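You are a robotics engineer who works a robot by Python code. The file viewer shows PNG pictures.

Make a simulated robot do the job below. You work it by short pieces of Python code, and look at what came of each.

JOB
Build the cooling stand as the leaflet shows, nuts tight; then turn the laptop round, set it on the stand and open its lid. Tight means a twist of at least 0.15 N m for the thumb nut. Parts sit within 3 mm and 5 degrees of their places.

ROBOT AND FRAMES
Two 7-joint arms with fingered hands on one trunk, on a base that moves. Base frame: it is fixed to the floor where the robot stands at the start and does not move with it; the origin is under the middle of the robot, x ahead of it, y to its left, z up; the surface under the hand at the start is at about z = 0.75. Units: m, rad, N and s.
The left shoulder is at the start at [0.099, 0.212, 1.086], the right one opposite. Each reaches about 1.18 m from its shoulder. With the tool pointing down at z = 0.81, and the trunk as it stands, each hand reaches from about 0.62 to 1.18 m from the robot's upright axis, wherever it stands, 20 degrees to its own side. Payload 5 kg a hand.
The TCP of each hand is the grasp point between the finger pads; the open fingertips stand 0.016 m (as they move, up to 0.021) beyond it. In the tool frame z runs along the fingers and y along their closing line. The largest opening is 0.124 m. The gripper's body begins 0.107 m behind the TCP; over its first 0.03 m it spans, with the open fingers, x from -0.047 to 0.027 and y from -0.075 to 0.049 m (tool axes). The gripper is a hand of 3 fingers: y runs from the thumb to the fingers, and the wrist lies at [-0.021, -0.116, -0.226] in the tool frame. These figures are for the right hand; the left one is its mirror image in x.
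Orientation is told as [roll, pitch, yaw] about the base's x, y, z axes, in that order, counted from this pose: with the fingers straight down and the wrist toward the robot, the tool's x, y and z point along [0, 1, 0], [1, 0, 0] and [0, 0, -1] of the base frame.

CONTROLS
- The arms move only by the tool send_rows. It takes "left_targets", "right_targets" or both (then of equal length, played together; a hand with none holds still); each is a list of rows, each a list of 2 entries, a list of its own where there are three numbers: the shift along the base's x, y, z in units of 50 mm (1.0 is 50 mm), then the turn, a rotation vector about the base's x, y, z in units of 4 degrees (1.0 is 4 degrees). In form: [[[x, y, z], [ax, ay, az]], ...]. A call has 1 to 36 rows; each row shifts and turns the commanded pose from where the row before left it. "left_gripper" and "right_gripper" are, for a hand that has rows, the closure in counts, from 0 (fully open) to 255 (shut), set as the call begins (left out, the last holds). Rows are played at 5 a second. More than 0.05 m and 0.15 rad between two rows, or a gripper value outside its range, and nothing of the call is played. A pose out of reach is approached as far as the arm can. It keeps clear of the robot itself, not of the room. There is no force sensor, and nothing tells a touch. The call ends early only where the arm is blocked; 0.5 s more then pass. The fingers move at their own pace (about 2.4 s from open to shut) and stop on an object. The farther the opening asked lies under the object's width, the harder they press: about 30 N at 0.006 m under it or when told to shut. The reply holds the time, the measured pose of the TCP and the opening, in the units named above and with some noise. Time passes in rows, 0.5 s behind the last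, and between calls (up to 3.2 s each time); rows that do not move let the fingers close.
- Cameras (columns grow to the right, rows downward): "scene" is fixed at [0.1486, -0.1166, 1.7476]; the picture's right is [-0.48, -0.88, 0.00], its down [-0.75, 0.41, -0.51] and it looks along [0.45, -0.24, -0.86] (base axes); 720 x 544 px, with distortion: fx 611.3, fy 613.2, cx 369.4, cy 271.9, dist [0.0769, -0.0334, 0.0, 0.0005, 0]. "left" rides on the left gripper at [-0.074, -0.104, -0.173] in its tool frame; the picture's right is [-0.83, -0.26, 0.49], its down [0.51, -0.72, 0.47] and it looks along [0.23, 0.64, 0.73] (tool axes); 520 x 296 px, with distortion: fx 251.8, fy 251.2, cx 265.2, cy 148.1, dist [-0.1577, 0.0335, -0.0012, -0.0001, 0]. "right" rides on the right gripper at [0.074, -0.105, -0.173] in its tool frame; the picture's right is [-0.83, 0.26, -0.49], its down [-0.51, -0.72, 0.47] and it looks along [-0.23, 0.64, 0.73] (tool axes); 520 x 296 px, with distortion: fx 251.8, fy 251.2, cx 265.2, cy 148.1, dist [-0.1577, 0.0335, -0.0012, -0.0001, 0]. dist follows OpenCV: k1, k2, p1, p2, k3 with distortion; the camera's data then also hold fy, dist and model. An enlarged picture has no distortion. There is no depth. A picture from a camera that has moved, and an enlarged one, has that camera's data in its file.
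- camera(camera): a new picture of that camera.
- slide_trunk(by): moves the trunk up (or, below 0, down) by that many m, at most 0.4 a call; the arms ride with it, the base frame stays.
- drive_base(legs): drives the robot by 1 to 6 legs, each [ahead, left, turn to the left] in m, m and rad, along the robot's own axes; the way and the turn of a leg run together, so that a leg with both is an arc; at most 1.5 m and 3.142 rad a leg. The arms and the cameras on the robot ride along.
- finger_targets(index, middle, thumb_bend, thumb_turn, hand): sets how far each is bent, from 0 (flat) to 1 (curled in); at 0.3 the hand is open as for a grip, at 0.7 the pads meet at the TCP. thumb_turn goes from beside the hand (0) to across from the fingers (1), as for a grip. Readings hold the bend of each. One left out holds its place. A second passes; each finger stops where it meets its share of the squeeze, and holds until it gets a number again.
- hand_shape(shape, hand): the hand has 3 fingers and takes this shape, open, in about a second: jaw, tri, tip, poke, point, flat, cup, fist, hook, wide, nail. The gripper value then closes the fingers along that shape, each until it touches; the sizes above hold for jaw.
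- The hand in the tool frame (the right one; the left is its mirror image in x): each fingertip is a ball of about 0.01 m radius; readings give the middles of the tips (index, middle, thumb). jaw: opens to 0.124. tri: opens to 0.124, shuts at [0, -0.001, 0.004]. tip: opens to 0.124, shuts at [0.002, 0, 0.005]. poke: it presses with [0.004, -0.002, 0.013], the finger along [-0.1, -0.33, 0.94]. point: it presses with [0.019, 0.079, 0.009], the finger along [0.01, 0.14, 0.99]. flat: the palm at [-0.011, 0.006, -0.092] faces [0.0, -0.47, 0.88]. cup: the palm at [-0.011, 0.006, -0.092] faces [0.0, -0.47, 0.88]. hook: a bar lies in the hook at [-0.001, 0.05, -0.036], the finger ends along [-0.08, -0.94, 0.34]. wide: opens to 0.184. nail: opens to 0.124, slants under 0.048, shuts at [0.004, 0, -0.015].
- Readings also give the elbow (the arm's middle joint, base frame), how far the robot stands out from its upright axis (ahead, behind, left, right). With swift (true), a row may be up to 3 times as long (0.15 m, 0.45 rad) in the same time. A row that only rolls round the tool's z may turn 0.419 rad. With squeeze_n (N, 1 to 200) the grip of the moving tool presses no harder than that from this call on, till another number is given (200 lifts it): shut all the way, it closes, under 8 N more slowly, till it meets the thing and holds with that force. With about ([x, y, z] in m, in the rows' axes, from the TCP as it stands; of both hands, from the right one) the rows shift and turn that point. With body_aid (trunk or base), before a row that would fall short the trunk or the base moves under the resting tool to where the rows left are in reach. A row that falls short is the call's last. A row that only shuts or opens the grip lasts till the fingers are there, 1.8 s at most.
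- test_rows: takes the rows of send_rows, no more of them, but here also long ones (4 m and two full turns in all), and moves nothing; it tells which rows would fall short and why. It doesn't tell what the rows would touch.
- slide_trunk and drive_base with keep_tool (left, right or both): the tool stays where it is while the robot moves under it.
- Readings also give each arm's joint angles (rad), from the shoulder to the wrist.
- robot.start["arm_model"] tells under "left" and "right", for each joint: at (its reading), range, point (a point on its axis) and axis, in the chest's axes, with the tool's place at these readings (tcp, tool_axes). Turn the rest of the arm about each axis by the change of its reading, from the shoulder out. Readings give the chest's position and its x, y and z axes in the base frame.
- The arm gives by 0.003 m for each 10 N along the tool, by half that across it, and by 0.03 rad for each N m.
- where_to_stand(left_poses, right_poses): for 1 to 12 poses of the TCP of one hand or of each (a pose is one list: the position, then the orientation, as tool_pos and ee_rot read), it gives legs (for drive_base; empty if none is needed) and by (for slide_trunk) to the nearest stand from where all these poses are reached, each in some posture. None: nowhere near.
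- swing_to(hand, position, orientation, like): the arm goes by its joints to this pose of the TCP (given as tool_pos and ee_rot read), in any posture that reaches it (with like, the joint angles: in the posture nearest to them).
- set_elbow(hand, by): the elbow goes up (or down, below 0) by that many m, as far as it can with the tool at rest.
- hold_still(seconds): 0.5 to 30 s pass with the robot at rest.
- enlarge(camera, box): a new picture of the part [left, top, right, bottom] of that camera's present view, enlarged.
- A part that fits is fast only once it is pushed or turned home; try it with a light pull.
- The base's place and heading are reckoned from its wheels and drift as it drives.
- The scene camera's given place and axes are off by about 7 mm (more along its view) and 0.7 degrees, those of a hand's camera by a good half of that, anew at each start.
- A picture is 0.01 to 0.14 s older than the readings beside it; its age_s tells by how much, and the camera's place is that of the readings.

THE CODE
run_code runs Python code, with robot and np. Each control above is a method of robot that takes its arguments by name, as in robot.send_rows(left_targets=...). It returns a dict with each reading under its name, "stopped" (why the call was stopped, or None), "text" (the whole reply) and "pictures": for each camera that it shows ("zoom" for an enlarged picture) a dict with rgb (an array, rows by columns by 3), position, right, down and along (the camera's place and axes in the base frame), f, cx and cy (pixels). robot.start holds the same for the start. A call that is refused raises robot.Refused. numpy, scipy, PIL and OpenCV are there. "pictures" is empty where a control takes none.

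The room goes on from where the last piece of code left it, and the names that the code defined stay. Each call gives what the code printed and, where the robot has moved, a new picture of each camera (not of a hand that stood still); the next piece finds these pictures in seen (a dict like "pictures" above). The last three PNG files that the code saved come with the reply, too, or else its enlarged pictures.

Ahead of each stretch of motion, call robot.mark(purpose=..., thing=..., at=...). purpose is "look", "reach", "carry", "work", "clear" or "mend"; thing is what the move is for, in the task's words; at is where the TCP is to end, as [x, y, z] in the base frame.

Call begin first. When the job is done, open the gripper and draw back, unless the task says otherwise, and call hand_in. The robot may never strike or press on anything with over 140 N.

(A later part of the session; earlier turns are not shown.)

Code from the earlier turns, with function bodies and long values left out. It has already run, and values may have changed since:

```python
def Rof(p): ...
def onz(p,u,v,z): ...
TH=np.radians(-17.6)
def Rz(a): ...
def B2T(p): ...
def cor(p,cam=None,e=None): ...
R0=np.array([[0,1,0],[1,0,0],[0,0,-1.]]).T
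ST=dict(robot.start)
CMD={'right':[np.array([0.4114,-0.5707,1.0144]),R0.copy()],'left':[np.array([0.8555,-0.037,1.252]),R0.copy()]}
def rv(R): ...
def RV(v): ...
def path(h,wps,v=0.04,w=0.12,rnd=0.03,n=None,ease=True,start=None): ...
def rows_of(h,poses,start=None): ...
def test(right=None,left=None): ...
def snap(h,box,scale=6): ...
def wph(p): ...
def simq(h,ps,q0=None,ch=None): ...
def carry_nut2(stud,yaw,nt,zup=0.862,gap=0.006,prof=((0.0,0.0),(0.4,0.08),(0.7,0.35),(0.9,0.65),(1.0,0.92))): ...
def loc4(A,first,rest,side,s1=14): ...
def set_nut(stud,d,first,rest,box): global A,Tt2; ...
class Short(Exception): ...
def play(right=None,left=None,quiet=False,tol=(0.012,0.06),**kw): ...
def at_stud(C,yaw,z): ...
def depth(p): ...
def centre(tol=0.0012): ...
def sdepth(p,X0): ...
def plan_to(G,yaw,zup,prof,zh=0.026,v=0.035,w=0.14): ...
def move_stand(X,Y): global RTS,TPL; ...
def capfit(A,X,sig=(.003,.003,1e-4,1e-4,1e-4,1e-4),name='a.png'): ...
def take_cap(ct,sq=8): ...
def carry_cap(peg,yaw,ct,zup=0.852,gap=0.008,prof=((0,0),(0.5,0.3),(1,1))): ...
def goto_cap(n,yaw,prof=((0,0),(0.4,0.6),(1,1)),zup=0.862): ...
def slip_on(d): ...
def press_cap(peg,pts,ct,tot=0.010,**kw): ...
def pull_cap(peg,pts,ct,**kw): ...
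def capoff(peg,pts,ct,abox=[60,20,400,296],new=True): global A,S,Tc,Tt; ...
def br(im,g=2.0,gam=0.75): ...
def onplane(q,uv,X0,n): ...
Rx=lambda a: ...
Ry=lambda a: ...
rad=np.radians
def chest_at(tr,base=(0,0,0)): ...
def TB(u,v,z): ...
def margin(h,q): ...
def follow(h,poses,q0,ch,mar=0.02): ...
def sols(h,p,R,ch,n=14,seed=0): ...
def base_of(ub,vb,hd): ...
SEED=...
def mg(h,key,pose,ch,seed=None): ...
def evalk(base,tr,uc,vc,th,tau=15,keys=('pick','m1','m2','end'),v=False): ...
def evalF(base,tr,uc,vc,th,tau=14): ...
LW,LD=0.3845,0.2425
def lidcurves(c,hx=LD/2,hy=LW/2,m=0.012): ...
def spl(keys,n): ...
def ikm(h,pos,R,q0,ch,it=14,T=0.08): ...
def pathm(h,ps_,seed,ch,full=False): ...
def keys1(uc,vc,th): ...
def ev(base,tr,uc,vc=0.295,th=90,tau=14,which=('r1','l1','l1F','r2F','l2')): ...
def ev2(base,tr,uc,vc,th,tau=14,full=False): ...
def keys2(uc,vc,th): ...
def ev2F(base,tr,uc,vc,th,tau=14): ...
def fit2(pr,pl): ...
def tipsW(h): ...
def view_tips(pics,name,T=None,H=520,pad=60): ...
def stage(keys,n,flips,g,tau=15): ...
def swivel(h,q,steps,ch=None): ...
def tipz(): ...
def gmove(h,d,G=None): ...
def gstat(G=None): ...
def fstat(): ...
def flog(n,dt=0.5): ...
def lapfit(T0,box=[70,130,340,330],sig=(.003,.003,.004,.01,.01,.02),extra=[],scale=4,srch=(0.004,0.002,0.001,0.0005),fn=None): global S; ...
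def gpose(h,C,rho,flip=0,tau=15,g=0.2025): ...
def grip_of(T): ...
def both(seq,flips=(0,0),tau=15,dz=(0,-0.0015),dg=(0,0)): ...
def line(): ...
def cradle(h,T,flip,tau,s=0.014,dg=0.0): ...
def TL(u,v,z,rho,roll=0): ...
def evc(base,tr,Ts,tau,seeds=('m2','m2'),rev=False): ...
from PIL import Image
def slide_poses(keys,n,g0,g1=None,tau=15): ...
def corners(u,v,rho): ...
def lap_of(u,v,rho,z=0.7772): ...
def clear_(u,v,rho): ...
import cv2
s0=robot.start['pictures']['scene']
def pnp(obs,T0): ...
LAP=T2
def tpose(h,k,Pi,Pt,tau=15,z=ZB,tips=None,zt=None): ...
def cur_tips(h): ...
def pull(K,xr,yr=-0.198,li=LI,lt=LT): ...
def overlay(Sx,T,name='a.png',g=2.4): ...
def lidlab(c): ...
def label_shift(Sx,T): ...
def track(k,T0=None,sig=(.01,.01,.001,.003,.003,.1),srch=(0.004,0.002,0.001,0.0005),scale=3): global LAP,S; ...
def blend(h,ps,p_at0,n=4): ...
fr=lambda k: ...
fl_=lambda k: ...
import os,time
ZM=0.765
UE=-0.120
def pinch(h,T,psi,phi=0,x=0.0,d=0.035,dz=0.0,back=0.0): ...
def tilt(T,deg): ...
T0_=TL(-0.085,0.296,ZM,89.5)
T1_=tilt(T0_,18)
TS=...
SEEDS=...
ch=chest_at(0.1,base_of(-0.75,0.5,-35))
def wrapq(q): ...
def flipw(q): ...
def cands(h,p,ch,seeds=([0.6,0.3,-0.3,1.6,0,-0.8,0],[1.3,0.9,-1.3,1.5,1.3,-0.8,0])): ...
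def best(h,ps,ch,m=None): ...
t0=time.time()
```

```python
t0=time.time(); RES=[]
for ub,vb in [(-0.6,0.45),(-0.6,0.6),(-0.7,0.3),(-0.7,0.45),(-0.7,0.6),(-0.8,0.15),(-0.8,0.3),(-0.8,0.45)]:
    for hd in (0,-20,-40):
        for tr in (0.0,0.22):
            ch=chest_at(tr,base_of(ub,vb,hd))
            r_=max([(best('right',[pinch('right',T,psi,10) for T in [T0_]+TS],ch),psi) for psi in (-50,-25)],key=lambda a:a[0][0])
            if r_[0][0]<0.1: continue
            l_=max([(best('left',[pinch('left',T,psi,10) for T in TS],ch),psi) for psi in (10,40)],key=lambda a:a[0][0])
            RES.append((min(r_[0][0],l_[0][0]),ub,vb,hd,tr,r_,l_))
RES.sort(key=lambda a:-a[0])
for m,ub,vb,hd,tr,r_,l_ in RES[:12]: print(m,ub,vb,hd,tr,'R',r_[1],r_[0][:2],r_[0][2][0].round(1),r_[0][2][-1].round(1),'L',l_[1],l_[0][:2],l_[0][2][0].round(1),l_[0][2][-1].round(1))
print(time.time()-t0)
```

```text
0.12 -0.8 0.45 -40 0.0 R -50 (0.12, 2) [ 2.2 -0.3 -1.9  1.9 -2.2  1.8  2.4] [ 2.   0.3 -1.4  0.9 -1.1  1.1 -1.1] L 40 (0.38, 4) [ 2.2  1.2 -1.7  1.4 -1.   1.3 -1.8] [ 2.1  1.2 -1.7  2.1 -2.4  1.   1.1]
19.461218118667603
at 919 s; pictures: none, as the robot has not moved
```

```python
t0=time.time(); PH=22
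T1_=tilt(T0_,14); TA=[T1_,TL(-0.11,0.29,0.89,92)]; TBs=[TL(-0.03,0.03,0.90,175),TL(0,0,0.838,181)]
SN={'right':[[1.9,0.9,-1.8,1.8,1.6,-1.2,-2.2],[0.9,0.4,-0.9,2.0,0.5,-1.3,-2.2]],'left':[[1.9,0.7,-1.7,1.2,1.9,-1.5,1.0],[1.5,0.8,-1.6,1.8,1.2,-1.0,2.2]]}
def ev(h,Ts,psi,ch,ph=PH,back=0.06):
    ps=[pinch(h,Ts[0],psi,ph,back=back,dz=0.01)]+[pinch(h,T,psi,ph) for T in Ts]
    return max([pathm(h,ps,s_,ch,True) for s_ in SN[h]],key=lambda a:a[0])
RA_=[]
for ub in (-0.5,-0.6,-0.7):
  for vb in (0.45,0.6,0.75,0.9):
    for hd in (-35,-50,-65,-80):
      for tr in (0.1,0.25):
        ch=chest_at(tr,base_of(ub,vb,hd))
        r_={psi:ev('right',[T0_]+TA,psi,ch)[:2] for psi in (-20,10)}
        if max(v[0] for v in r_.values())<0.15: continue
        l_={psi:ev('left',TA,psi,ch)[:2] for psi in (0,30)}
        RA_.append((min(max(v[0] for v in r_.values()),max(v[0] for v in l_.values())),ub,vb,hd,tr,r_,l_))
RA_.sort(key=lambda a:-a[0])
for a in RA_[:22]: print(a)
print(time.time()-t0)
```

```text
(0.61, -0.7, 0.75, -65, 0.25, {-20: (0.61, 4), 10: (0.31, 3)}, {0: (0.12, 4), 30: (0.79, 6)})
(0.6, -0.6, 0.9, -65, 0.25, {-20: (0.6, 7), 10: (-0.84, 7)}, {0: (-0.11, 4), 30: (0.85, 6)})
(0.59, -0.7, 0.9, -65, 0.1, {-20: (0.59, 4), 10: (-0.31, 3)}, {0: (-0.13, 6), 30: (0.67, 6)})
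(0.55, -0.6, 0.9, -80, 0.1, {-20: (0.55, 4), 10: (-0.52, 7)}, {0: (0.54, 6), 30: (0.8, 6)})
(0.53, -0.6, 0.75, -80, 0.25, {-20: (0.53, 4), 10: (0.18, 3)}, {0: (0.72, 6), 30: (0.73, 5)})
(0.53, -0.6, 0.9, -50, 0.25, {-20: (0.53, 4), 10: (-0.24, 3)}, {0: (-0.37, 4), 30: (0.62, 4)})
(0.52, -0.5, 0.9, -65, 0.25, {-20: (0.52, 4), 10: (-0.99, 7)}, {0: (0.67, 6), 30: (0.96, 6)})
(0.51, -0.6, 0.9, -80, 0.25, {-20: (0.51, 7), 10: (-1.05, 7)}, {0: (0.57, 4), 30: (0.8, 5)})
(0.5, -0.7, 0.6, -65, 0.25, {-20: (0.47, 4), 10: (0.5, 4)}, {0: (0.6, 6), 30: (0.8, 5)})
(0.49, -0.5, 0.9, -80, 0.25, {-20: (0.49, 7), 10: (-1.14, 7)}, {0: (0.74, 6), 30: (0.89, 5)})
(0.48, -0.7, 0.75, -50, 0.25, {-20: (0.48, 4), 10: (0.41, 7)}, {0: (-0.25, 4), 30: (0.72, 4)})
(0.48, -0.7, 0.9, -80, 0.1, {-20: (0.48, 2), 10: (-0.51, 7)}, {0: (0.4, 6), 30: (0.7, 6)})
(0.45, -0.7, 0.75, -80, 0.1, {-20: (0.45, 2), 10: (0.03, 7)}, {0: (0.45, 6), 30: (0.7, 5)})
(0.44, -0.7, 0.75, -80, 0.25, {-20: (0.44, 2), 10: (-0.05, 7)}, {0: (0.57, 6), 30: (0.76, 5)})
(0.44, -0.7, 0.9, -50, 0.1, {-20: (0.44, 4), 10: (-0.25, 7)}, {0: (-0.36, 6), 30: (0.6, 6)})
(0.41, -0.6, 0.6, -80, 0.25, {-20: (0.35, 4), 10: (0.41, 4)}, {0: (0.68, 5), 30: (0.63, 5)})
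(0.41, -0.6, 0.75, -65, 0.25, {-20: (0.41, 4), 10: (0.31, 3)}, {0: (0.67, 6), 30: (0.84, 5)})
(0.41, -0.6, 0.9, -65, 0.1, {-20: (0.41, 4), 10: (-0.32, 3)}, {0: (0.51, 6), 30: (0.8, 5)})
(0.41, -0.7, 0.45, -65, 0.25, {-20: (0.39, 6), 10: (0.41, 4)}, {0: (0.64, 6), 30: (0.6, 5)})
(0.4, -0.5, 0.9, -80, 0.1, {-20: (0.4, 4), 10: (-0.65, 7)}, {0: (0.66, 6), 30: (0.79, 4)})
(0.4, -0.7, 0.6, -80, 0.25, {-20: (0.4, 2), 10: (0.35, 2)}, {0: (0.65, 5), 30: (0.51, 5)})
(0.39, -0.5, 0.9, -50, 0.25, {-20: (0.39, 4), 10: (-0.32, 3)}, {0: (-0.04, 4), 30: (0.86, 6)})
14.091730117797852
at 919 s; pictures: none, as the robot has not moved
```

```python
t0=time.time(); RB_=[]
for ub in (-0.5,-0.6,-0.7):
  for vb in (-0.1,0.05,0.2,0.35):
    for hd in (15,0,-15,-30):
      for tr in (0.1,0.25):
        ch=chest_at(tr,base_of(ub,vb,hd))
        r_={psi:ev('right',TBs[::-1],psi,ch)[:2] for psi in (-20,10)}
        if max(v[0] for v in r_.values())<0.15: continue
        l_={psi:ev('left',TBs[::-1],psi,ch)[:2] for psi in (0,30)}
        RB_.append((min(max(v[0] for v in r_.values()),max(v[0] for v in l_.values())),ub,vb,hd,tr,r_,l_))
RB_.sort(key=lambda a:-a[0])
for a in RB_[:26]: print(a)
print(time.time()-t0)
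```

```text
(0.46, -0.5, 0.35, 15, 0.25, {-20: (0.53, 4), 10: (-2.36, 7)}, {0: (0.46, 7), 30: (0.29, 2)})
(0.27, -0.5, 0.2, 15, 0.25, {-20: (0.27, 4), 10: (-2.04, 7)}, {0: (0.52, 4), 30: (0.33, 6)})
(0.22, -0.5, 0.35, 15, 0.1, {-20: (0.3, 2), 10: (-2.16, 7)}, {0: (0.22, 7), 30: (-0.01, 6)})
(0.15, -0.5, -0.1, 0, 0.25, {-20: (0.15, 4), 10: (-1.17, 7)}, {0: (0.53, 4), 30: (0.33, 4)})
5.689641714096069
at 919 s; pictures: none, as the robot has not moved
```

```python
SN['right']=SN['left']=[[1.9,0.7,-1.7,1.2,1.9,-1.5,1.0],[1.5,0.8,-1.6,1.8,1.2,-1.0,2.2]]
t0=time.time(); RB_=[]
for ub in (-0.5,-0.6,-0.7):
  for vb in (0.0,0.2,0.35):
    for hd in (15,0,-15,-30):
        ch=chest_at(0.25,base_of(ub,vb,hd))
        r_={psi:ev('right',TBs[::-1],psi,ch)[:2] for psi in (-30,-15,0)}
        l_={psi:ev('left',TBs[::-1],psi,ch)[:2] for psi in (0,15,30)}
        RB_.append((min(max(v[0] for v in r_.values()),max(v[0] for v in l_.values())),ub,vb,hd,r_,l_))
RB_.sort(key=lambda a:-a[0])
for a in RB_[:16]: print(a)
RA_=[]
for ub in (-0.6,-0.7,-0.8):
  for vb in (0.45,0.6,0.75):
    for hd in (-35,-50,-65):
        ch=chest_at(0.25,base_of(ub,vb,hd))
        r_={psi:ev('right',[T0_]+TA,psi,ch) for psi in (-15,0,15)}
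        l_={psi:ev('left',TA,psi,ch) for psi in (0,15,30)}
        RA_.append((min(max(v[0] for v in r_.values()),max(v[0] for v in l_.values())),ub,vb,hd,{k:v[:2]+(round(float(v[2][1][6]),1),) for k,v in r_.items()},{k:v[:2] for k,v in l_.items()}))
RA_.sort(key=lambda a:-a[0])
for a in RA_[:16]: print(a)
print(time.time()-t0)
```

```text
(0.79, -0.7, 0.0, -15, {-30: (0.42, 6), -15: (0.4, 7), 0: (0.79, 3)}, {0: (0.81, 4), 15: (0.55, 7), 30: (0.51, 7)})
(0.71, -0.7, 0.0, 0, {-30: (0.39, 6), -15: (0.29, 7), 0: (0.71, 7)}, {0: (0.95, 4), 15: (0.61, 7), 30: (0.52, 7)})
(0.68, -0.7, 0.2, 15, {-30: (0.38, 7), -15: (0.68, 4), 0: (0.8, 5)}, {0: (0.68, 2), 15: (0.55, 7), 30: (0.42, 2)})
(0.66, -0.7, 0.2, 0, {-30: (0.38, 7), -15: (0.79, 4), 0: (0.82, 5)}, {0: (0.66, 7), 15: (0.52, 7), 30: (0.4, 6)})
(0.62, -0.7, 0.0, 15, {-30: (0.38, 6), -15: (0.18, 7), 0: (0.62, 4)}, {0: (0.85, 6), 15: (0.71, 7), 30: (0.55, 7)})
(0.61, -0.6, 0.2, 0, {-30: (0.27, 7), -15: (0.56, 4), 0: (0.67, 4)}, {0: (0.61, 7), 15: (0.45, 7), 30: (0.35, 6)})
(0.59, -0.7, 0.35, 0, {-30: (0.8, 5), -15: (0.8, 5), 0: (0.63, 6)}, {0: (0.59, 7), 15: (0.46, 2), 30: (0.32, 2)})
(0.58, -0.7, 0.2, -15, {-30: (0.46, 7), -15: (0.84, 7), 0: (0.77, 6)}, {0: (0.58, 7), 15: (0.49, 7), 30: (0.38, 6)})
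(0.57, -0.6, 0.2, 15, {-30: (0.25, 7), -15: (0.47, 4), 0: (0.57, 4)}, {0: (0.64, 7), 15: (0.49, 7), 30: (0.38, 6)})
(0.57, -0.7, 0.0, -30, {-30: (0.44, 7), -15: (0.52, 7), 0: (0.57, 2)}, {0: (0.69, 5), 15: (0.58, 7), 30: (-0.22, 7)})
(0.56, -0.7, 0.35, -15, {-30: (0.83, 7), -15: (0.75, 6), 0: (-0.03, 4)}, {0: (0.56, 7), 15: (0.43, 6), 30: (0.35, 6)})
(0.55, -0.6, 0.0, -15, {-30: (0.37, 6), -15: (0.47, 7), 0: (0.62, 7)}, {0: (0.55, 4), 15: (0.37, 7), 30: (0.35, 4)})
(0.53, -0.7, 0.35, -30, {-30: (0.79, 4), -15: (-0.04, 4), 0: (-0.3, 4)}, {0: (0.53, 7), 15: (0.41, 6), 30: (0.32, 6)})
(0.51, -0.6, 0.35, 0, {-30: (0.68, 4), -15: (0.8, 5), 0: (0.74, 6)}, {0: (0.51, 7), 15: (0.4, 6), 30: (0.31, 7)})
(0.5, -0.6, 0.0, 0, {-30: (0.31, 4), -15: (0.34, 7), 0: (0.5, 4)}, {0: (0.67, 4), 15: (0.56, 4), 30: (0.45, 4)})
(0.5, -0.6, 0.35, 15, {-30: (0.45, 5), -15: (0.39, 5), 0: (0.66, 6)}, {0: (0.5, 2), 15: (0.39, 2), 30: (0.26, 2)})
(0.43, -0.6, 0.75, -65, {-15: (0.3, 2, 2.7), 0: (0.34, 6, 2.5), 15: (0.43, 7, 2.4)}, {0: (0.67, 6), 15: (0.79, 5), 30: (0.84, 5)})
(0.43, -0.7, 0.75, -65, {-15: (0.21, 2, 2.8), 0: (0.35, 7, 2.6), 15: (0.43, 7, 2.5)}, {0: (0.12, 4), 15: (0.64, 6), 30: (0.79, 6)})
(0.4, -0.6, 0.75, -50, {-15: (0.3, 4, 2.7), 0: (0.32, 6, 2.5), 15: (0.4, 7, 2.4)}, {0: (0.59, 6), 15: (0.72, 6), 30: (0.84, 6)})
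(0.4, -0.7, 0.75, -50, {-15: (0.23, 2, 2.8), 0: (0.34, 6, 2.6), 15: (0.4, 6, 2.5)}, {0: (-0.25, 4), 15: (-0.3, 4), 30: (0.72, 4)})
(0.35, -0.7, 0.6, -65, {-15: (0.14, 2, 2.8), 0: (0.27, 2, 2.7), 15: (0.35, 6, 2.6)}, {0: (0.6, 6), 15: (0.7, 6), 30: (0.8, 5)})
(0.33, -0.8, 0.6, -50, {-15: (-1.3, 7, 4.2), 0: (0.19, 2, 2.8), 15: (0.33, 7, 2.7)}, {0: (-0.26, 4), 15: (-0.18, 4), 30: (0.49, 4)})
(0.32, -0.6, 0.6, -65, {-15: (0.25, 2, 2.7), 0: (0.27, 4, 2.6), 15: (0.32, 4, 2.5)}, {0: (0.73, 6), 15: (0.8, 5), 30: (0.8, 5)})
(0.32, -0.7, 0.6, -50, {-15: (-1.45, 7, 4.3), 0: (0.28, 2, 2.7), 15: (0.32, 6, 2.6)}, {0: (0.54, 6), 15: (0.65, 6), 30: (0.78, 6)})
(0.31, -0.7, 0.45, -50, {-15: (-1.39, 7, 4.3), 0: (0.19, 2, 2.8), 15: (0.31, 2, 2.7)}, {0: (0.58, 6), 15: (0.68, 6), 30: (0.78, 5)})
(0.31, -0.7, 0.45, -65, {-15: (0.08, 2, 2.9), 0: (0.21, 2, 2.8), 15: (0.31, 2, 2.6)}, {0: (0.64, 6), 15: (0.69, 5), 30: (0.6, 5)})
(0.3, -0.6, 0.75, -35, {-15: (-1.37, 7, 4.2), 0: (0.23, 4, 2.6), 15: (0.3, 4, 2.4)}, {0: (-0.12, 4), 15: (0.54, 4), 30: (0.79, 2)})
(0.29, -0.8, 0.6, -65, {-15: (0.04, 2, 2.9), 0: (0.17, 2, 2.8), 15: (0.29, 2, 2.7)}, {0: (-0.11, 4), 15: (0.47, 4), 30: (0.67, 6)})
(0.28, -0.7, 0.6, -35, {-15: (-1.67, 7, 4.5), 0: (0.25, 4, 2.7), 15: (0.28, 4, 2.6)}, {0: (-0.1, 4), 15: (0.5, 4), 30: (0.71, 6)})
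(0.24, -0.8, 0.45, -35, {-15: (-1.67, 7, 4.5), 0: (-1.37, 7, 4.2), 15: (0.24, 2, 2.7)}, {0: (-0.24, 4), 15: (-0.13, 4), 30: (0.43, 4)})
(0.22, -0.7, 0.45, -35, {-15: (-0.01, 2, 3.0), 0: (-1.46, 7, 4.4), 15: (0.22, 4, 2.7)}, {0: (0.52, 6), 15: (0.61, 6), 30: (0.73, 6)})
(0.22, -0.8, 0.45, -50, {-15: (-1.35, 7, 4.2), 0: (0.09, 2, 2.9), 15: (0.22, 2, 2.7)}, {0: (-0.04, 4), 15: (0.52, 6), 30: (0.63, 6)})
9.801702976226807
at 919 s; pictures: none, as the robot has not moved
```

```python
LA=snap('left',[0,0,520,296],scale=2); Image.fromarray(br(LA['rgb'],2.5)).save('a.png'); print(LA['rgb'].shape, B2T(np.array(LA['position'])), Rz(-TH)@np.array(LA['along']))
st=robot.start['pictures']; Image.fromarray(np.vstack([br(st['left']['rgb'],2.2),br(st['right']['rgb'],2.2)])).resize((1040,1184),Image.LANCZOS).save('b.png')
for h in ('left','right'): print(B2T(np.array(st[h]['position'])), Rz(-TH)@np.array(st[h]['along']))
Image.fromarray(br(s0['rgb'],2.2)).resize((1440,1088),Image.LANCZOS).save('c.png')
for px in ((0,543),(360,543),(719,543),(0,300)): print(px,B2T(onz(cor(s0,'scene'),*px,0.0)))
```

```text
(726, 1281, 3) [-0.1777  0.2618  0.9518] [ 0.1104  0.6312 -0.7676]
[0.1814 0.2381 1.1769] [ 0.541   0.414  -0.7321]
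[-0.1219 -0.2646  1.1869] [ 0.6805 -0.0276 -0.7322]
(0, 543) [-0.0096  0.9474  0.    ]
(360, 543) [-0.1932  0.0412  0.    ]
(719, 543) [-0.3546 -0.8628  0.    ]
(0, 300) [0.7168 1.0267 0.    ]
at 919 s; pictures: a.png, b.png, c.png
```

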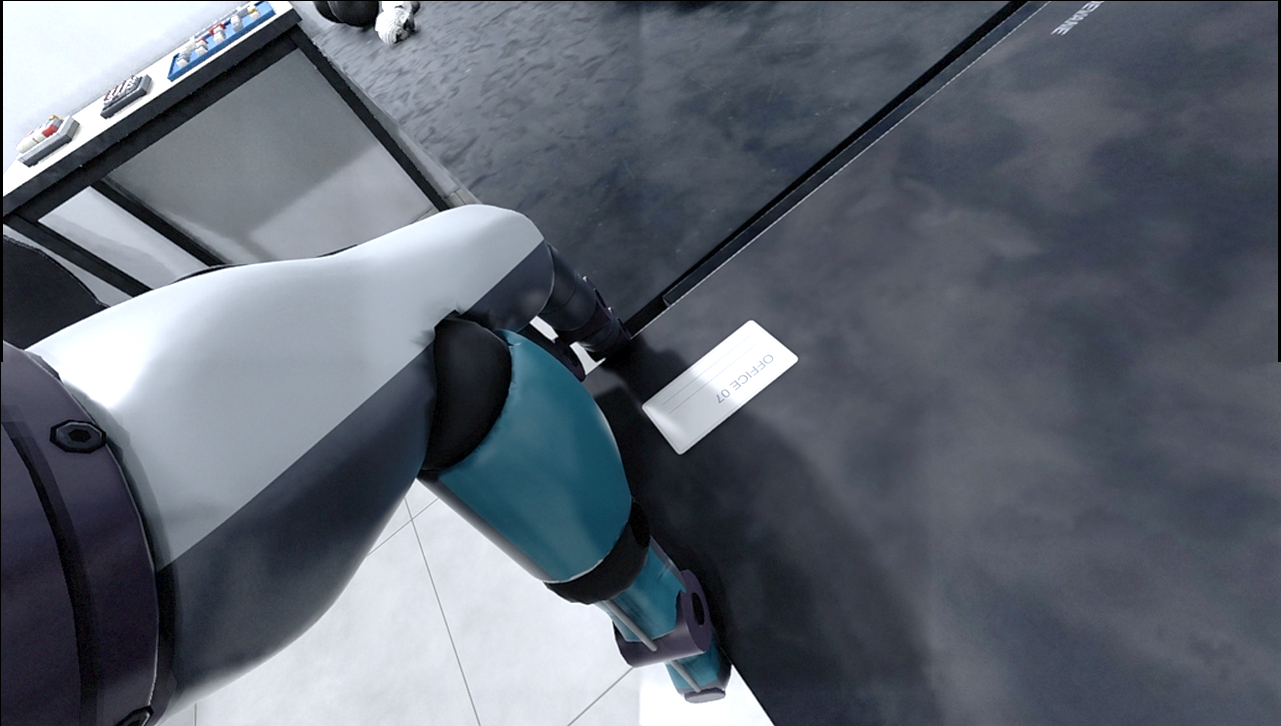

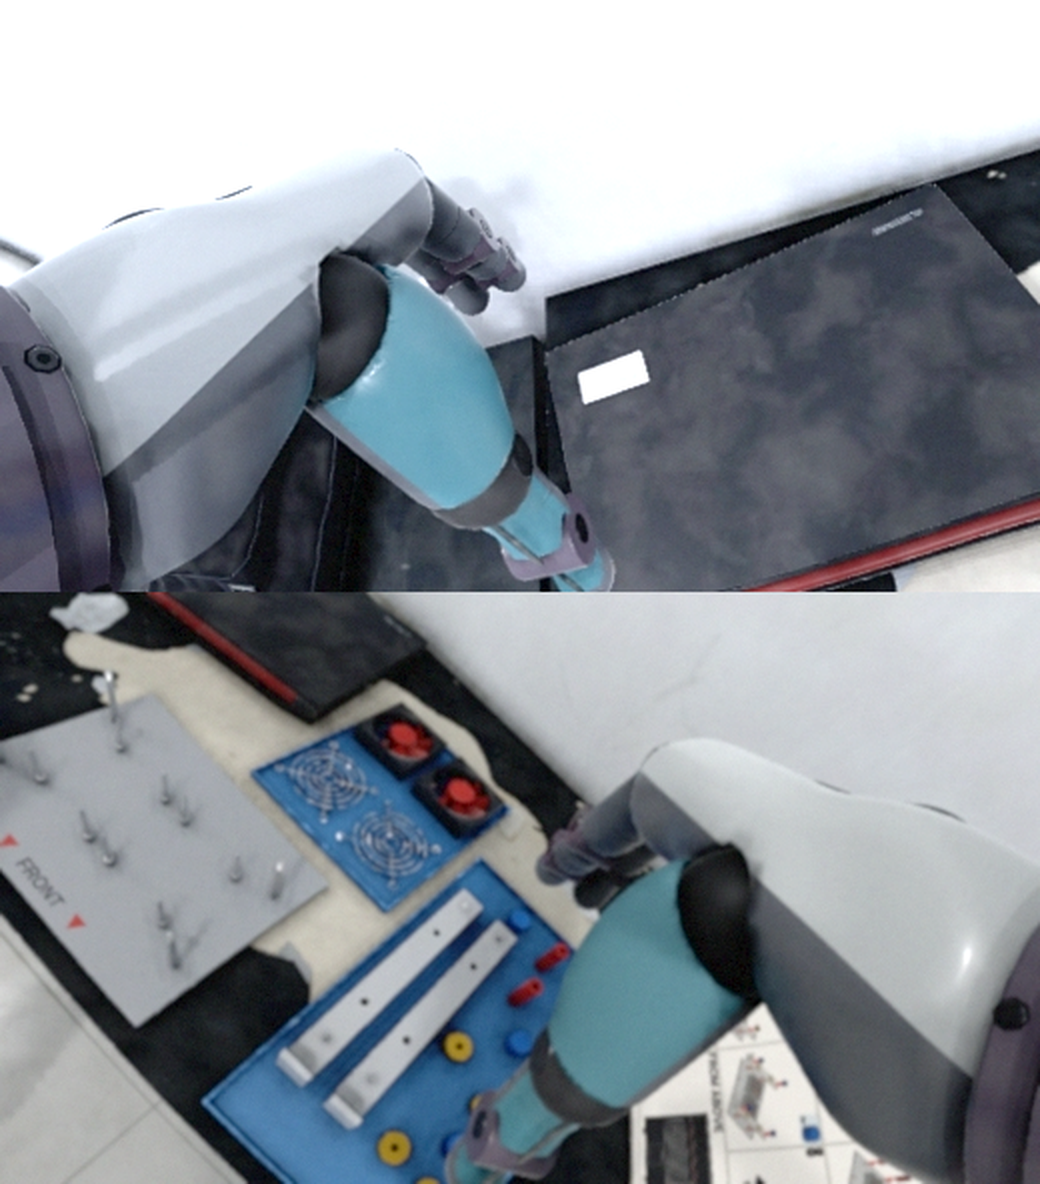

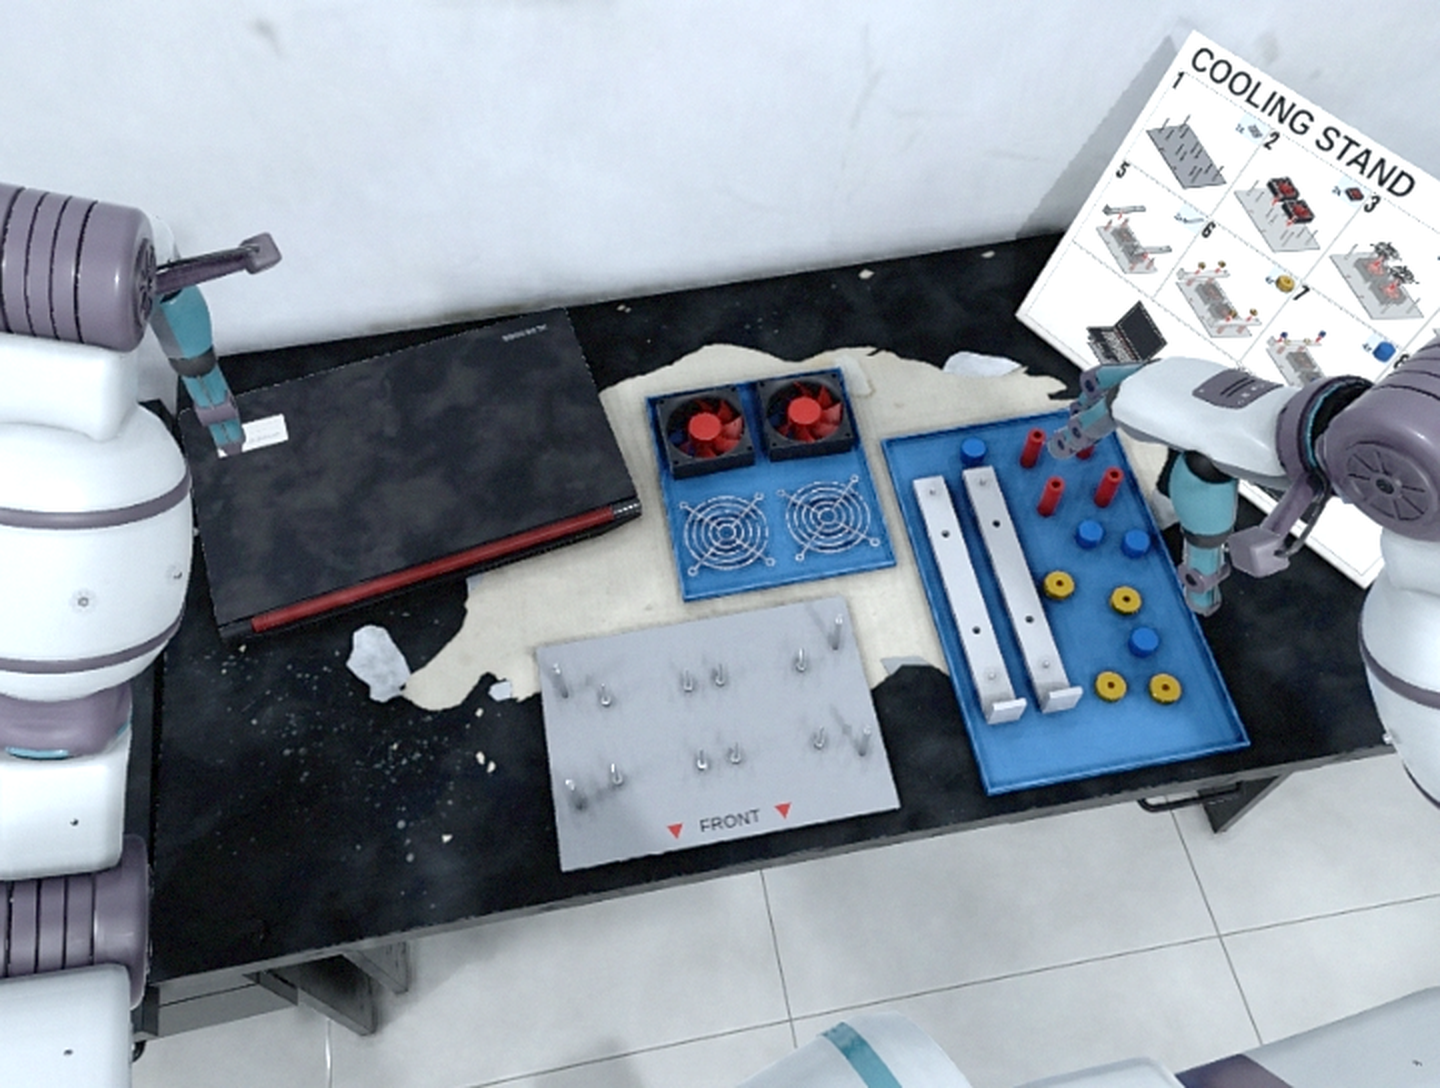

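```python
def relT(T,st):
    """table-frame laptop pose as seen from stand st, put at the robot's start"""
    b=base_of(*st); Rb=Rz(b[2]); return (Rb.T@(T[0]-[b[0],b[1],0]),Rb.T@T[1])
def lerpT(A,B,f): return (A[0]+f*(B[0]-A[0]),RV(f*rv(B[1]@A[1].T))@A[1])
T1_=tilt(T0_,13); TLIFT=TL(-0.09,0.296,0.89,91); TOV=TL(0,0,0.89,181); TEND=TL(0,0,0.838,181)
ch0=chest_at(0.25); out=[]
for A in [(-0.6,0.62,-52),(-0.62,0.7,-56),(-0.66,0.66,-52),(-0.66,0.72,-60),(-0.6,0.76,-60)]:
  for B in [(-0.68,0.2,-10),(-0.68,0.3,-15),(-0.66,0.1,-5)]:
    for pr_,pl_ in ((5,10),(12,12),(12,22)):
        Ts=[relT(T1_,A),relT(TLIFT,A)]+[lerpT(relT(TLIFT,A),relT(TOV,B),f) for f in (0.33,0.66,1)]+[relT(TEND,B)]
        def full(h,psi,first):
            ps=[pinch(h,first[0],psi,PH,back=0.07)]+[pinch(h,T,psi,PH) for T in first+Ts]+[pinch(h,Ts[-1],psi,PH,back=0.07)]
            return max([pathm(h,ps,s_,ch0,True) for s_ in SN[h]],key=lambda a:a[0])
        r_=full('right',pr_,[relT(T0_,A)]); l_=full('left',pl_,[Ts[0]])
        out.append((min(r_[0],l_[0]),A,B,pr_,pl_,r_,l_))
out.sort(key=lambda a:-a[0])
for a in out[:14]: print(a[:5],a[5][:2],a[6][:2])
a=out[0]; print(a[5][2].round(2)); print(a[6][2].round(2)); print(ST['right_joint angles'],ST['left_joint angles'])
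```

```text
(0.34, (-0.66, 0.72, -60), (-0.66, 0.1, -5), 5, 10) (0.34, 6) (0.34, 7)
(0.34, (-0.6, 0.76, -60), (-0.66, 0.1, -5), 5, 10) (0.35, 6) (0.34, 7)
(0.32, (-0.62, 0.7, -56), (-0.66, 0.1, -5), 5, 10) (0.32, 6) (0.34, 7)
(0.32, (-0.66, 0.66, -52), (-0.66, 0.1, -5), 5, 10) (0.32, 6) (0.34, 7)
(0.28, (-0.62, 0.7, -56), (-0.66, 0.1, -5), 12, 12) (0.35, 6) (0.28, 7)
(0.28, (-0.66, 0.66, -52), (-0.66, 0.1, -5), 12, 12) (0.32, 6) (0.28, 7)
(0.28, (-0.66, 0.72, -60), (-0.66, 0.1, -5), 12, 12) (0.37, 6) (0.28, 7)
(0.28, (-0.6, 0.76, -60), (-0.66, 0.1, -5), 12, 12) (0.38, 6) (0.28, 7)
(0.26, (-0.6, 0.62, -52), (-0.66, 0.1, -5), 12, 12) (0.26, 4) (0.28, 7)
(0.24, (-0.6, 0.62, -52), (-0.66, 0.1, -5), 5, 10) (0.24, 4) (0.34, 7)
(0.13, (-0.62, 0.7, -56), (-0.68, 0.2, -10), 5, 10) (0.32, 6) (0.13, 7)
(0.13, (-0.66, 0.72, -60), (-0.68, 0.2, -10), 5, 10) (0.34, 6) (0.13, 7)
(0.13, (-0.6, 0.76, -60), (-0.68, 0.2, -10), 5, 10) (0.35, 6) (0.13, 7)
(0.12, (-0.6, 0.62, -52), (-0.68, 0.2, -10), 5, 10) (0.24, 4) (0.12, 7)
[[ 0.26  0.1  -0.43  1.91  0.42 -1.43  2.5 ]
 [ 0.35  0.03 -0.52  1.79  0.37 -1.4   2.57]
 [ 0.31  0.12 -0.54  1.72  0.56 -1.05  2.47]
 [ 0.44  0.01 -0.5   1.98  0.41 -1.67  2.64]
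 [ 0.62  0.41 -0.55  1.92  0.89 -1.54  2.54]
 [ 0.9   0.76 -0.85  1.76  1.36 -1.3   2.27]
 [ 1.24  0.9  -1.25  1.49  1.76 -1.23  1.8 ]
 [ 1.2   0.87 -1.27  1.42  1.75 -1.18  1.74]
 [ 1.24  0.9  -1.31  1.31  1.84 -1.21  1.59]]
[[ 1.52  0.81 -1.75  0.75  2.04 -1.26  1.01]
 [ 1.52  0.87 -1.76  1.01  1.98 -1.15  1.19]
 [ 1.52  0.87 -1.76  1.01  1.98 -1.15  1.19]
 [ 1.55  0.88 -1.7   0.91  2.16 -1.39  1.12]
 [ 1.5   1.   -1.63  1.32  2.06 -1.14  1.55]
 [ 1.52  1.03 -1.7   1.62  1.91 -0.89  2.01]
 [ 1.58  0.96 -1.82  1.85  1.55 -0.68  2.66]
 [ 1.19  0.93 -1.41  1.78  1.4  -0.83  2.59]
 [ 0.84  0.98 -0.96  1.8   1.37 -1.    2.42]]
[1.25, 0.37, -1.169, 0.871, 1.693, -1.077, -0.853] [0.098, 0.304, -0.572, 2.204, -0.485, -1.716, 1.522]
at 919 s; pictures: none, as the robot has not moved
```

```python
STA=(-0.61,0.69,-55); STB=(-0.66,0.04,-5); PSR,PSL=6,6
c,r=grip_of(LAP); k4=(c[0],c[1],r); tr=cur_tips('right')
fr=lambda k: tpose('right',k,(0.075,-0.1985),(0.075-0.143,-0.2),z=0.765,zt=0.7655,tips=tr)
K=spl([(0,*k4),(1,-0.080,0.296,89.5)],12)
pr=blend('right',[fr(k4)]*2+[fr(k) for k in K],fr(k4),4)
# left: off the corner, up, into the pinch attitude
Rl=pinch('left',relT(T1_,STA),PSL,PH)[1]
p0,R0l=CMD['left']; G=LAP[1]
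pl=path('left',[(p0+G@[0.012,0.02,0.02],R0l),(p0+G@[0.03,0.045,0.11],RV(0.3*rv(Rl@R0l.T))@R0l),(np.array([0.60,0.32,0.99]),Rl)],v=0.035,w=0.11,rnd=0.02)
pr,pl=fit2(pr,pl); print(len(pl),np.array(rows_of('right',pr))[:4].round(2)); print(test(pr,pl))
```

```text
14 [[[-0.03 -0.    0.  ]
  [ 0.03 -0.01  0.27]]

 [[-0.03 -0.    0.  ]
  [ 0.03 -0.01  0.27]]

 [[-0.06  0.01  0.  ]
  [ 0.03 -0.01  0.28]]

 [[-0.08  0.01  0.  ]
  [ 0.03 -0.01  0.28]]]
every row is in reach
left fingertips at the last pose, as now bent (base frame): [[0.621, 0.355, 0.93], [0.609, 0.366, 1.027], [0.573, 0.285, 1.051]]
right fingertips at the last pose, as now bent (base frame): [[0.731, 0.037, 0.765], [0.743, -0.054, 0.816], [0.682, -0.102, 0.767]]
at 919 s; pictures: scene, left
```

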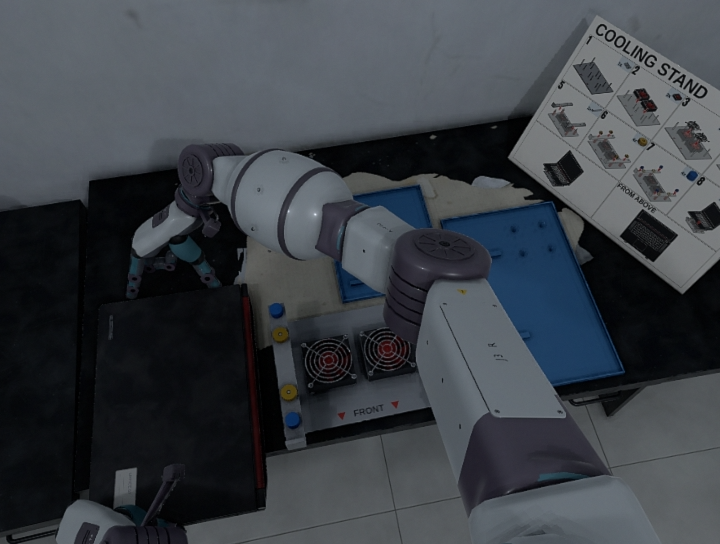

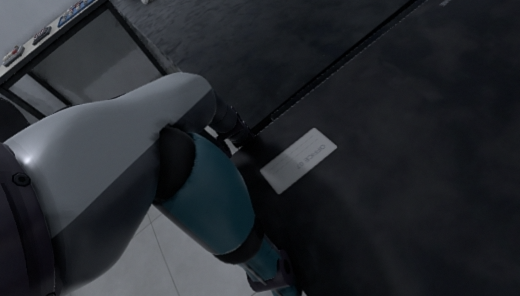

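```python
robot.mark(purpose='work',thing='laptop',at=[float(x) for x in pr[-1][0]])
play(pr,pl,quiet=True,tol=(0.02,0.1))
fstat(); track((-0.08,0.296,89.5),srch=(0.012,0.006,0.003,0.001,0.0005)); tipz(); gstat(); print(ST['left_joint angles'])
LA=snap('left',[0,0,520,296],scale=2); overlay(LA,LAP,'b.png',2.2)
```

```text
t 925.0 [('left', [0.31, 0.93, 0.32, 0.97], 0.1137, [[-0.002, 0.0709, 0.0032], [0.0001, -0.0736, 0.002]]), ('right', [0.34, 0.93, 0.35, 1.0], 0.1083, [[0.0144, 0.0635, 0.0057], [0.0061, -0.0703, 0.0012]])]
no label
fit T [-0.077   0.3024  0.7758] rot deg [-0.38 -0.12 90.15] n [247] med res px 0.49
laptop [-0.077   0.2934  0.7758] 90.15
left tips in lid frame [[336.0, 2.0, 156.3], [256.5, 23.4, 275.0]] z [0.9311, 1.05] x in tool [-0.002, 0.0001]
right tips in lid frame [[54.0, -199.5, -14.1], [-80.0, -200.6, -8.2]] z [0.7627, 0.7689] x in tool [0.0144, 0.0061]
left err mm [-0.3  0.4  0.9] mrad [-1.4 -2.3 -0.5] tips [[-0.002, 0.0709, 0.0032], [0.0001, -0.0736, 0.002]]
right err mm [-1.5 -2.7  1.6] mrad [ -2.7   6.9 -12.1] tips [[0.0144, 0.0635, 0.0057], [0.0061, -0.0703, 0.0012]]
t 925.0 tip spans [0.2015, 0.2241]
[1.103, 1.089, -0.874, 1.728, 1.576, -1.618, 1.581]
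at 926 s; pictures: scene, right, left, a.png, b.png
```

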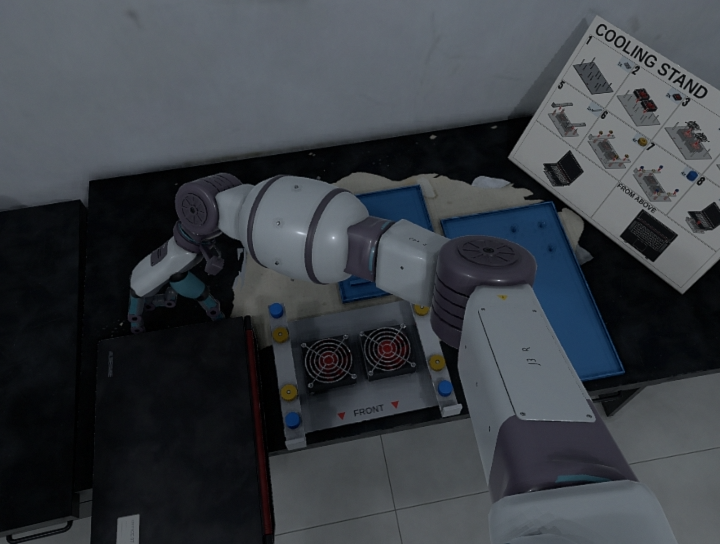

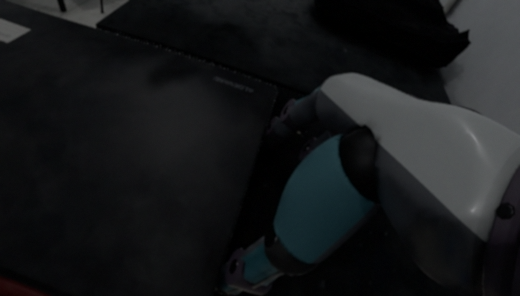

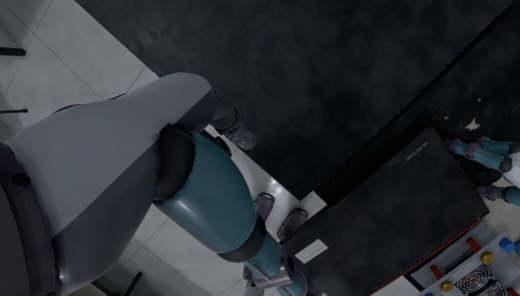

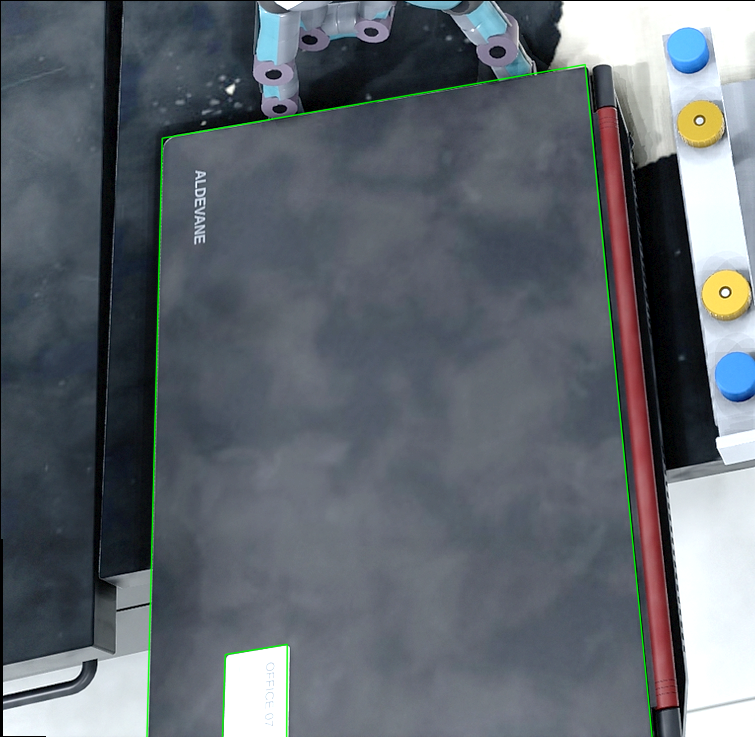

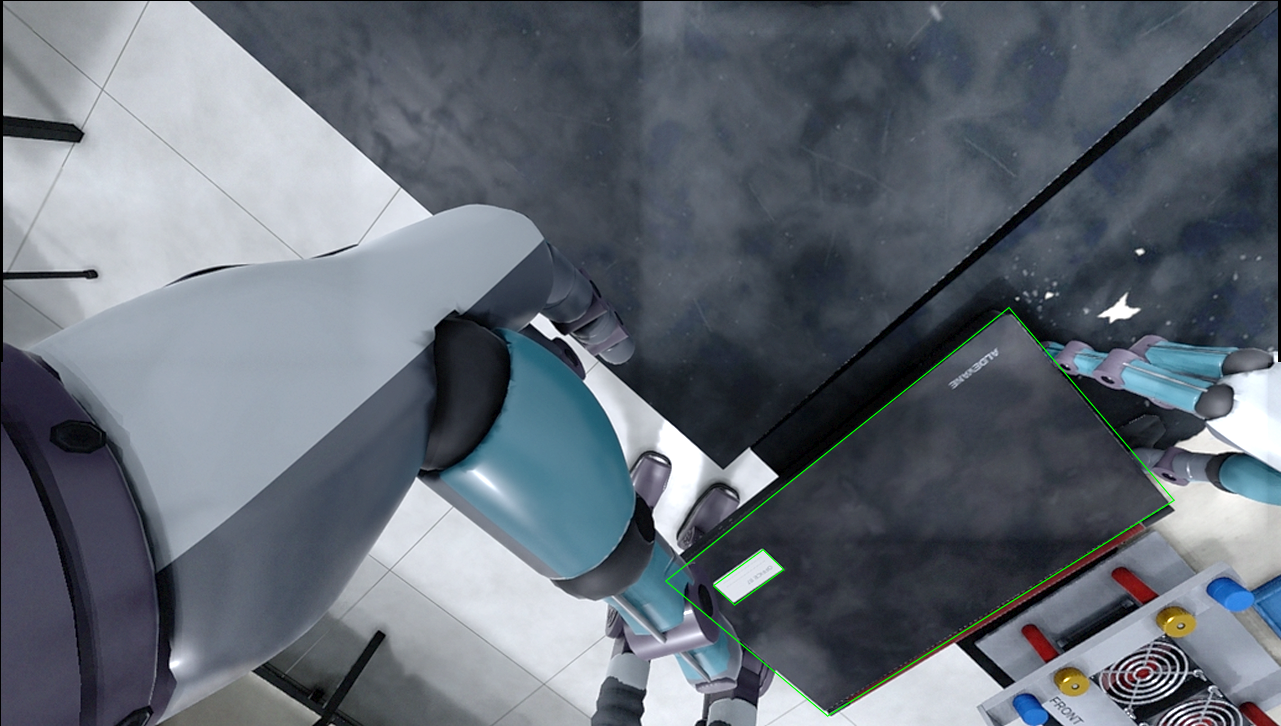

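```python
LAc=cor(LA)
for px in ((80,133),(93,273),(380,635),(322,705),(260,668),(400,725),(655,455),(722,487),(0,0),(190,0),(0,340),(170,725),(580,725)):
    print(px,B2T(onz(LAc,*px,0.0))[:2].round(2))
# floor map
us=np.arange(0.3,-2.2,-0.004); vs=np.arange(2.4,-0.4,-0.004)
def floormap(ps):
    U,V=np.meshgrid(us,vs,indexing='ij'); O_=TB(0,0,0); X=O_+U[...,None]*(Rz(TH)@[1,0,0])+V[...,None]*(Rz(TH)@[0,1,0]); ims=[]
    for p in ps:
        c=(X-p['position'])@Rof(p); x=c[...,0]/np.maximum(c[...,2],1e-3)*p['f']+p['cx']; y=c[...,1]/np.maximum(c[...,2],1e-3)*p['f']+p['cy']
        im=cv2.remap(br(p['rgb'],1.8),x.astype(np.float32),y.astype(np.float32),cv2.INTER_LINEAR,borderValue=(60,0,0))
        for (u,v,hd),col in ((STA,(0,200,0)),(STB,(0,0,255)),((-0.569,0.113,17.5),(255,0,0))):
            ctr=(int((2.4-v)/0.004),int((0.3-u)/0.004)); cv2.circle(im,ctr,int(0.3/0.004),col,1); cv2.circle(im,ctr,3,col,-1)
        for u in np.arange(0,-2.1,-0.5): cv2.putText(im,'u%.1f'%u,(2,int((0.3-u)/0.004)),0,0.4,(255,255,0))
        for v in np.arange(0,2.4,0.5): cv2.putText(im,'v%.1f'%v,(int((2.4-v)/0.004),12),0,0.4,(255,255,0))
        ims.append(im)
    return np.hstack(ims)
Image.fromarray(floormap([LAc])).resize((1400,1250)).save('a.png')
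```

```text
(80, 133) [-0.85  1.74]
(93, 273) [-1.14  1.58]
(380, 635) [-1.56  0.42]
(322, 705) [-1.96  0.38]
(260, 668) [-1.98  0.61]
(400, 725) [-1.84  0.15]
(655, 455) [-0.5   0.26]
(722, 487) [-0.44  0.07]
(0, 0) [-0.73  1.98]
(190, 0) [-0.44  1.67]
(0, 340) [-1.49  1.68]
(170, 725) [-2.45  0.7 ]
(580, 725) [-1.38 -0.26]
at 926 s; pictures: a.png
```

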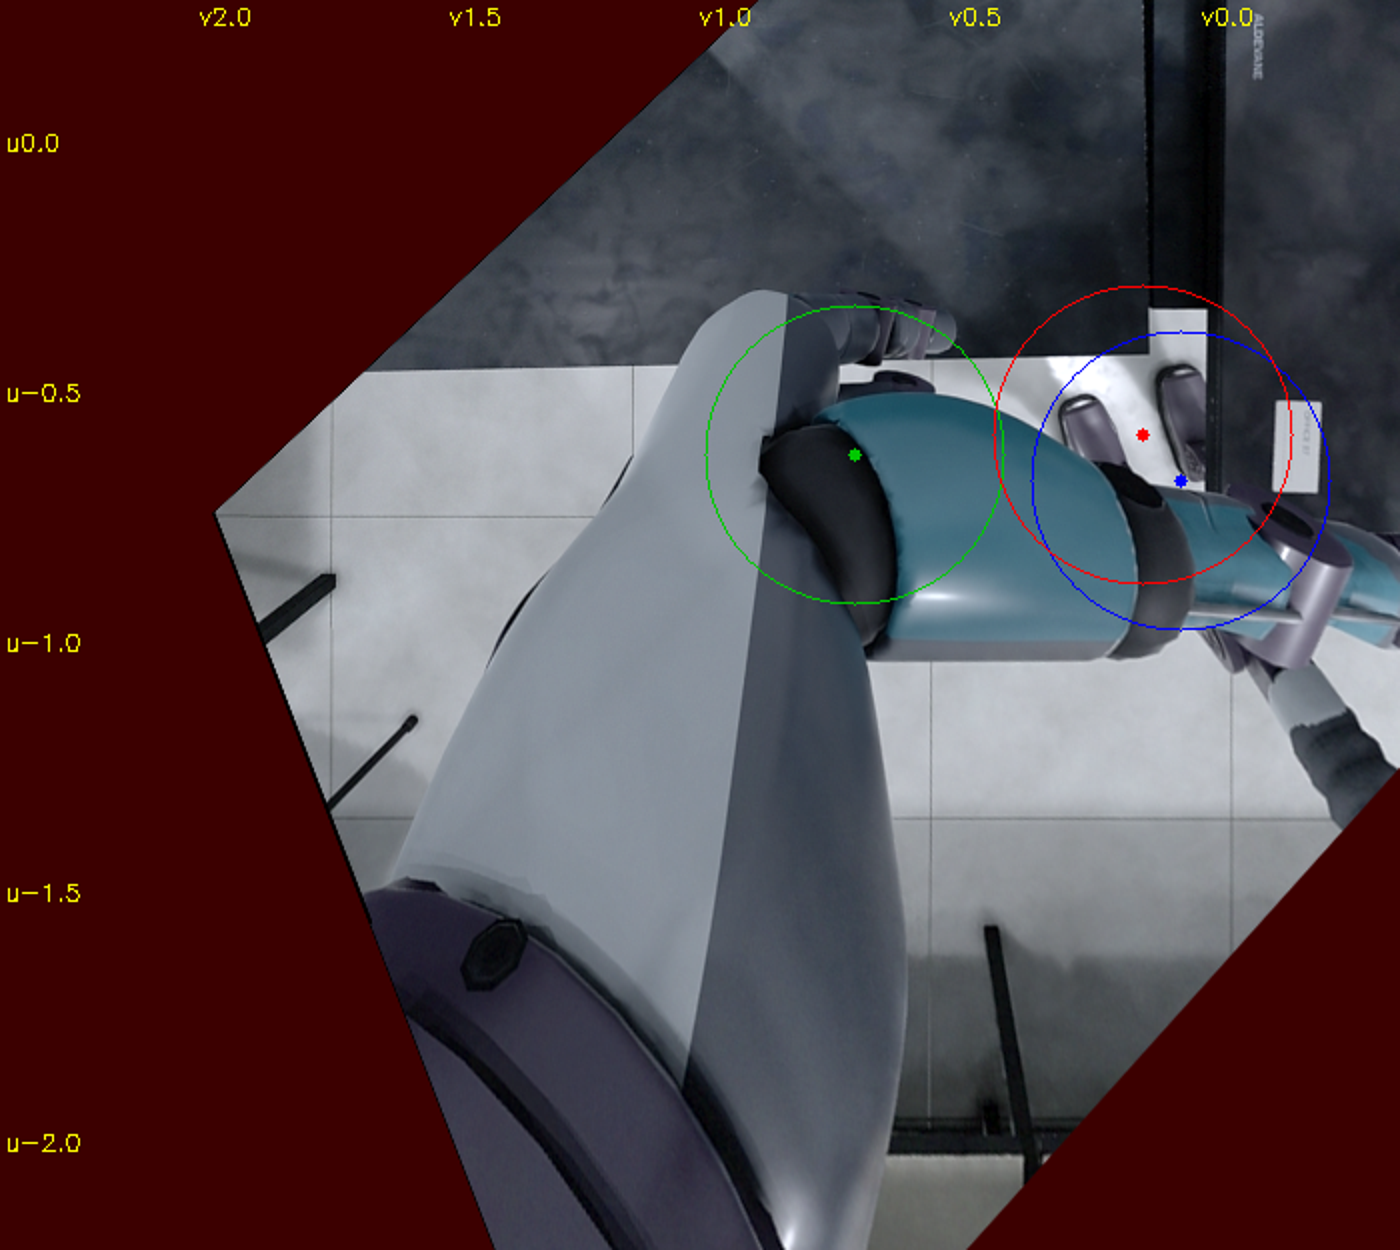

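```python
p0,R0r=CMD['right']; G=LAP[1]
Rmid=Rz(TH+rad(88))@R0
pr=path('right',[(p0+G@[0,-0.015,0.03],R0r),(TB(-0.03,0.29,0.98),Rmid)],v=0.04,w=0.1,rnd=0.02)
print(len(pr),test(pr)[:50])
robot.mark(purpose='clear',thing='laptop',at=[float(x) for x in pr[-1][0]])
play(pr,quiet=True)
track((-0.077,0.2934,90.15),srch=(0.003,0.001,0.0005)); fstat(); print(ST['right_joint angles'])
RA=snap('right',[0,0,520,296],scale=2); overlay(RA,LAP,'b.png',2.2)
Image.fromarray(floormap([cor(RA)])).resize((1120,1000)).save('c.png')
```

```text
9 every row is in reach
right fingertips at the last
no label
fit T [-0.0797  0.3027  0.7758] rot deg [-0.29  0.01 90.02] n [214] med res px 0.45
laptop [-0.0797  0.2937  0.7758] 90.02
t 930.3 [('left', [0.31, 0.93, 0.32, 0.97], 0.1137, [[-0.002, 0.0709, 0.0032], [0.0001, -0.0736, 0.002]]), ('right', [0.31, 0.93, 0.33, 0.99], 0.1111, [[0.0007, 0.0709, 0.003], [-0.0005, -0.0718, 0.002]])]
[1.321, 0.759, -1.265, 2.061, 1.213, -1.044, 0.009]
at 931 s; pictures: scene, right, a.png, b.png, c.png
```

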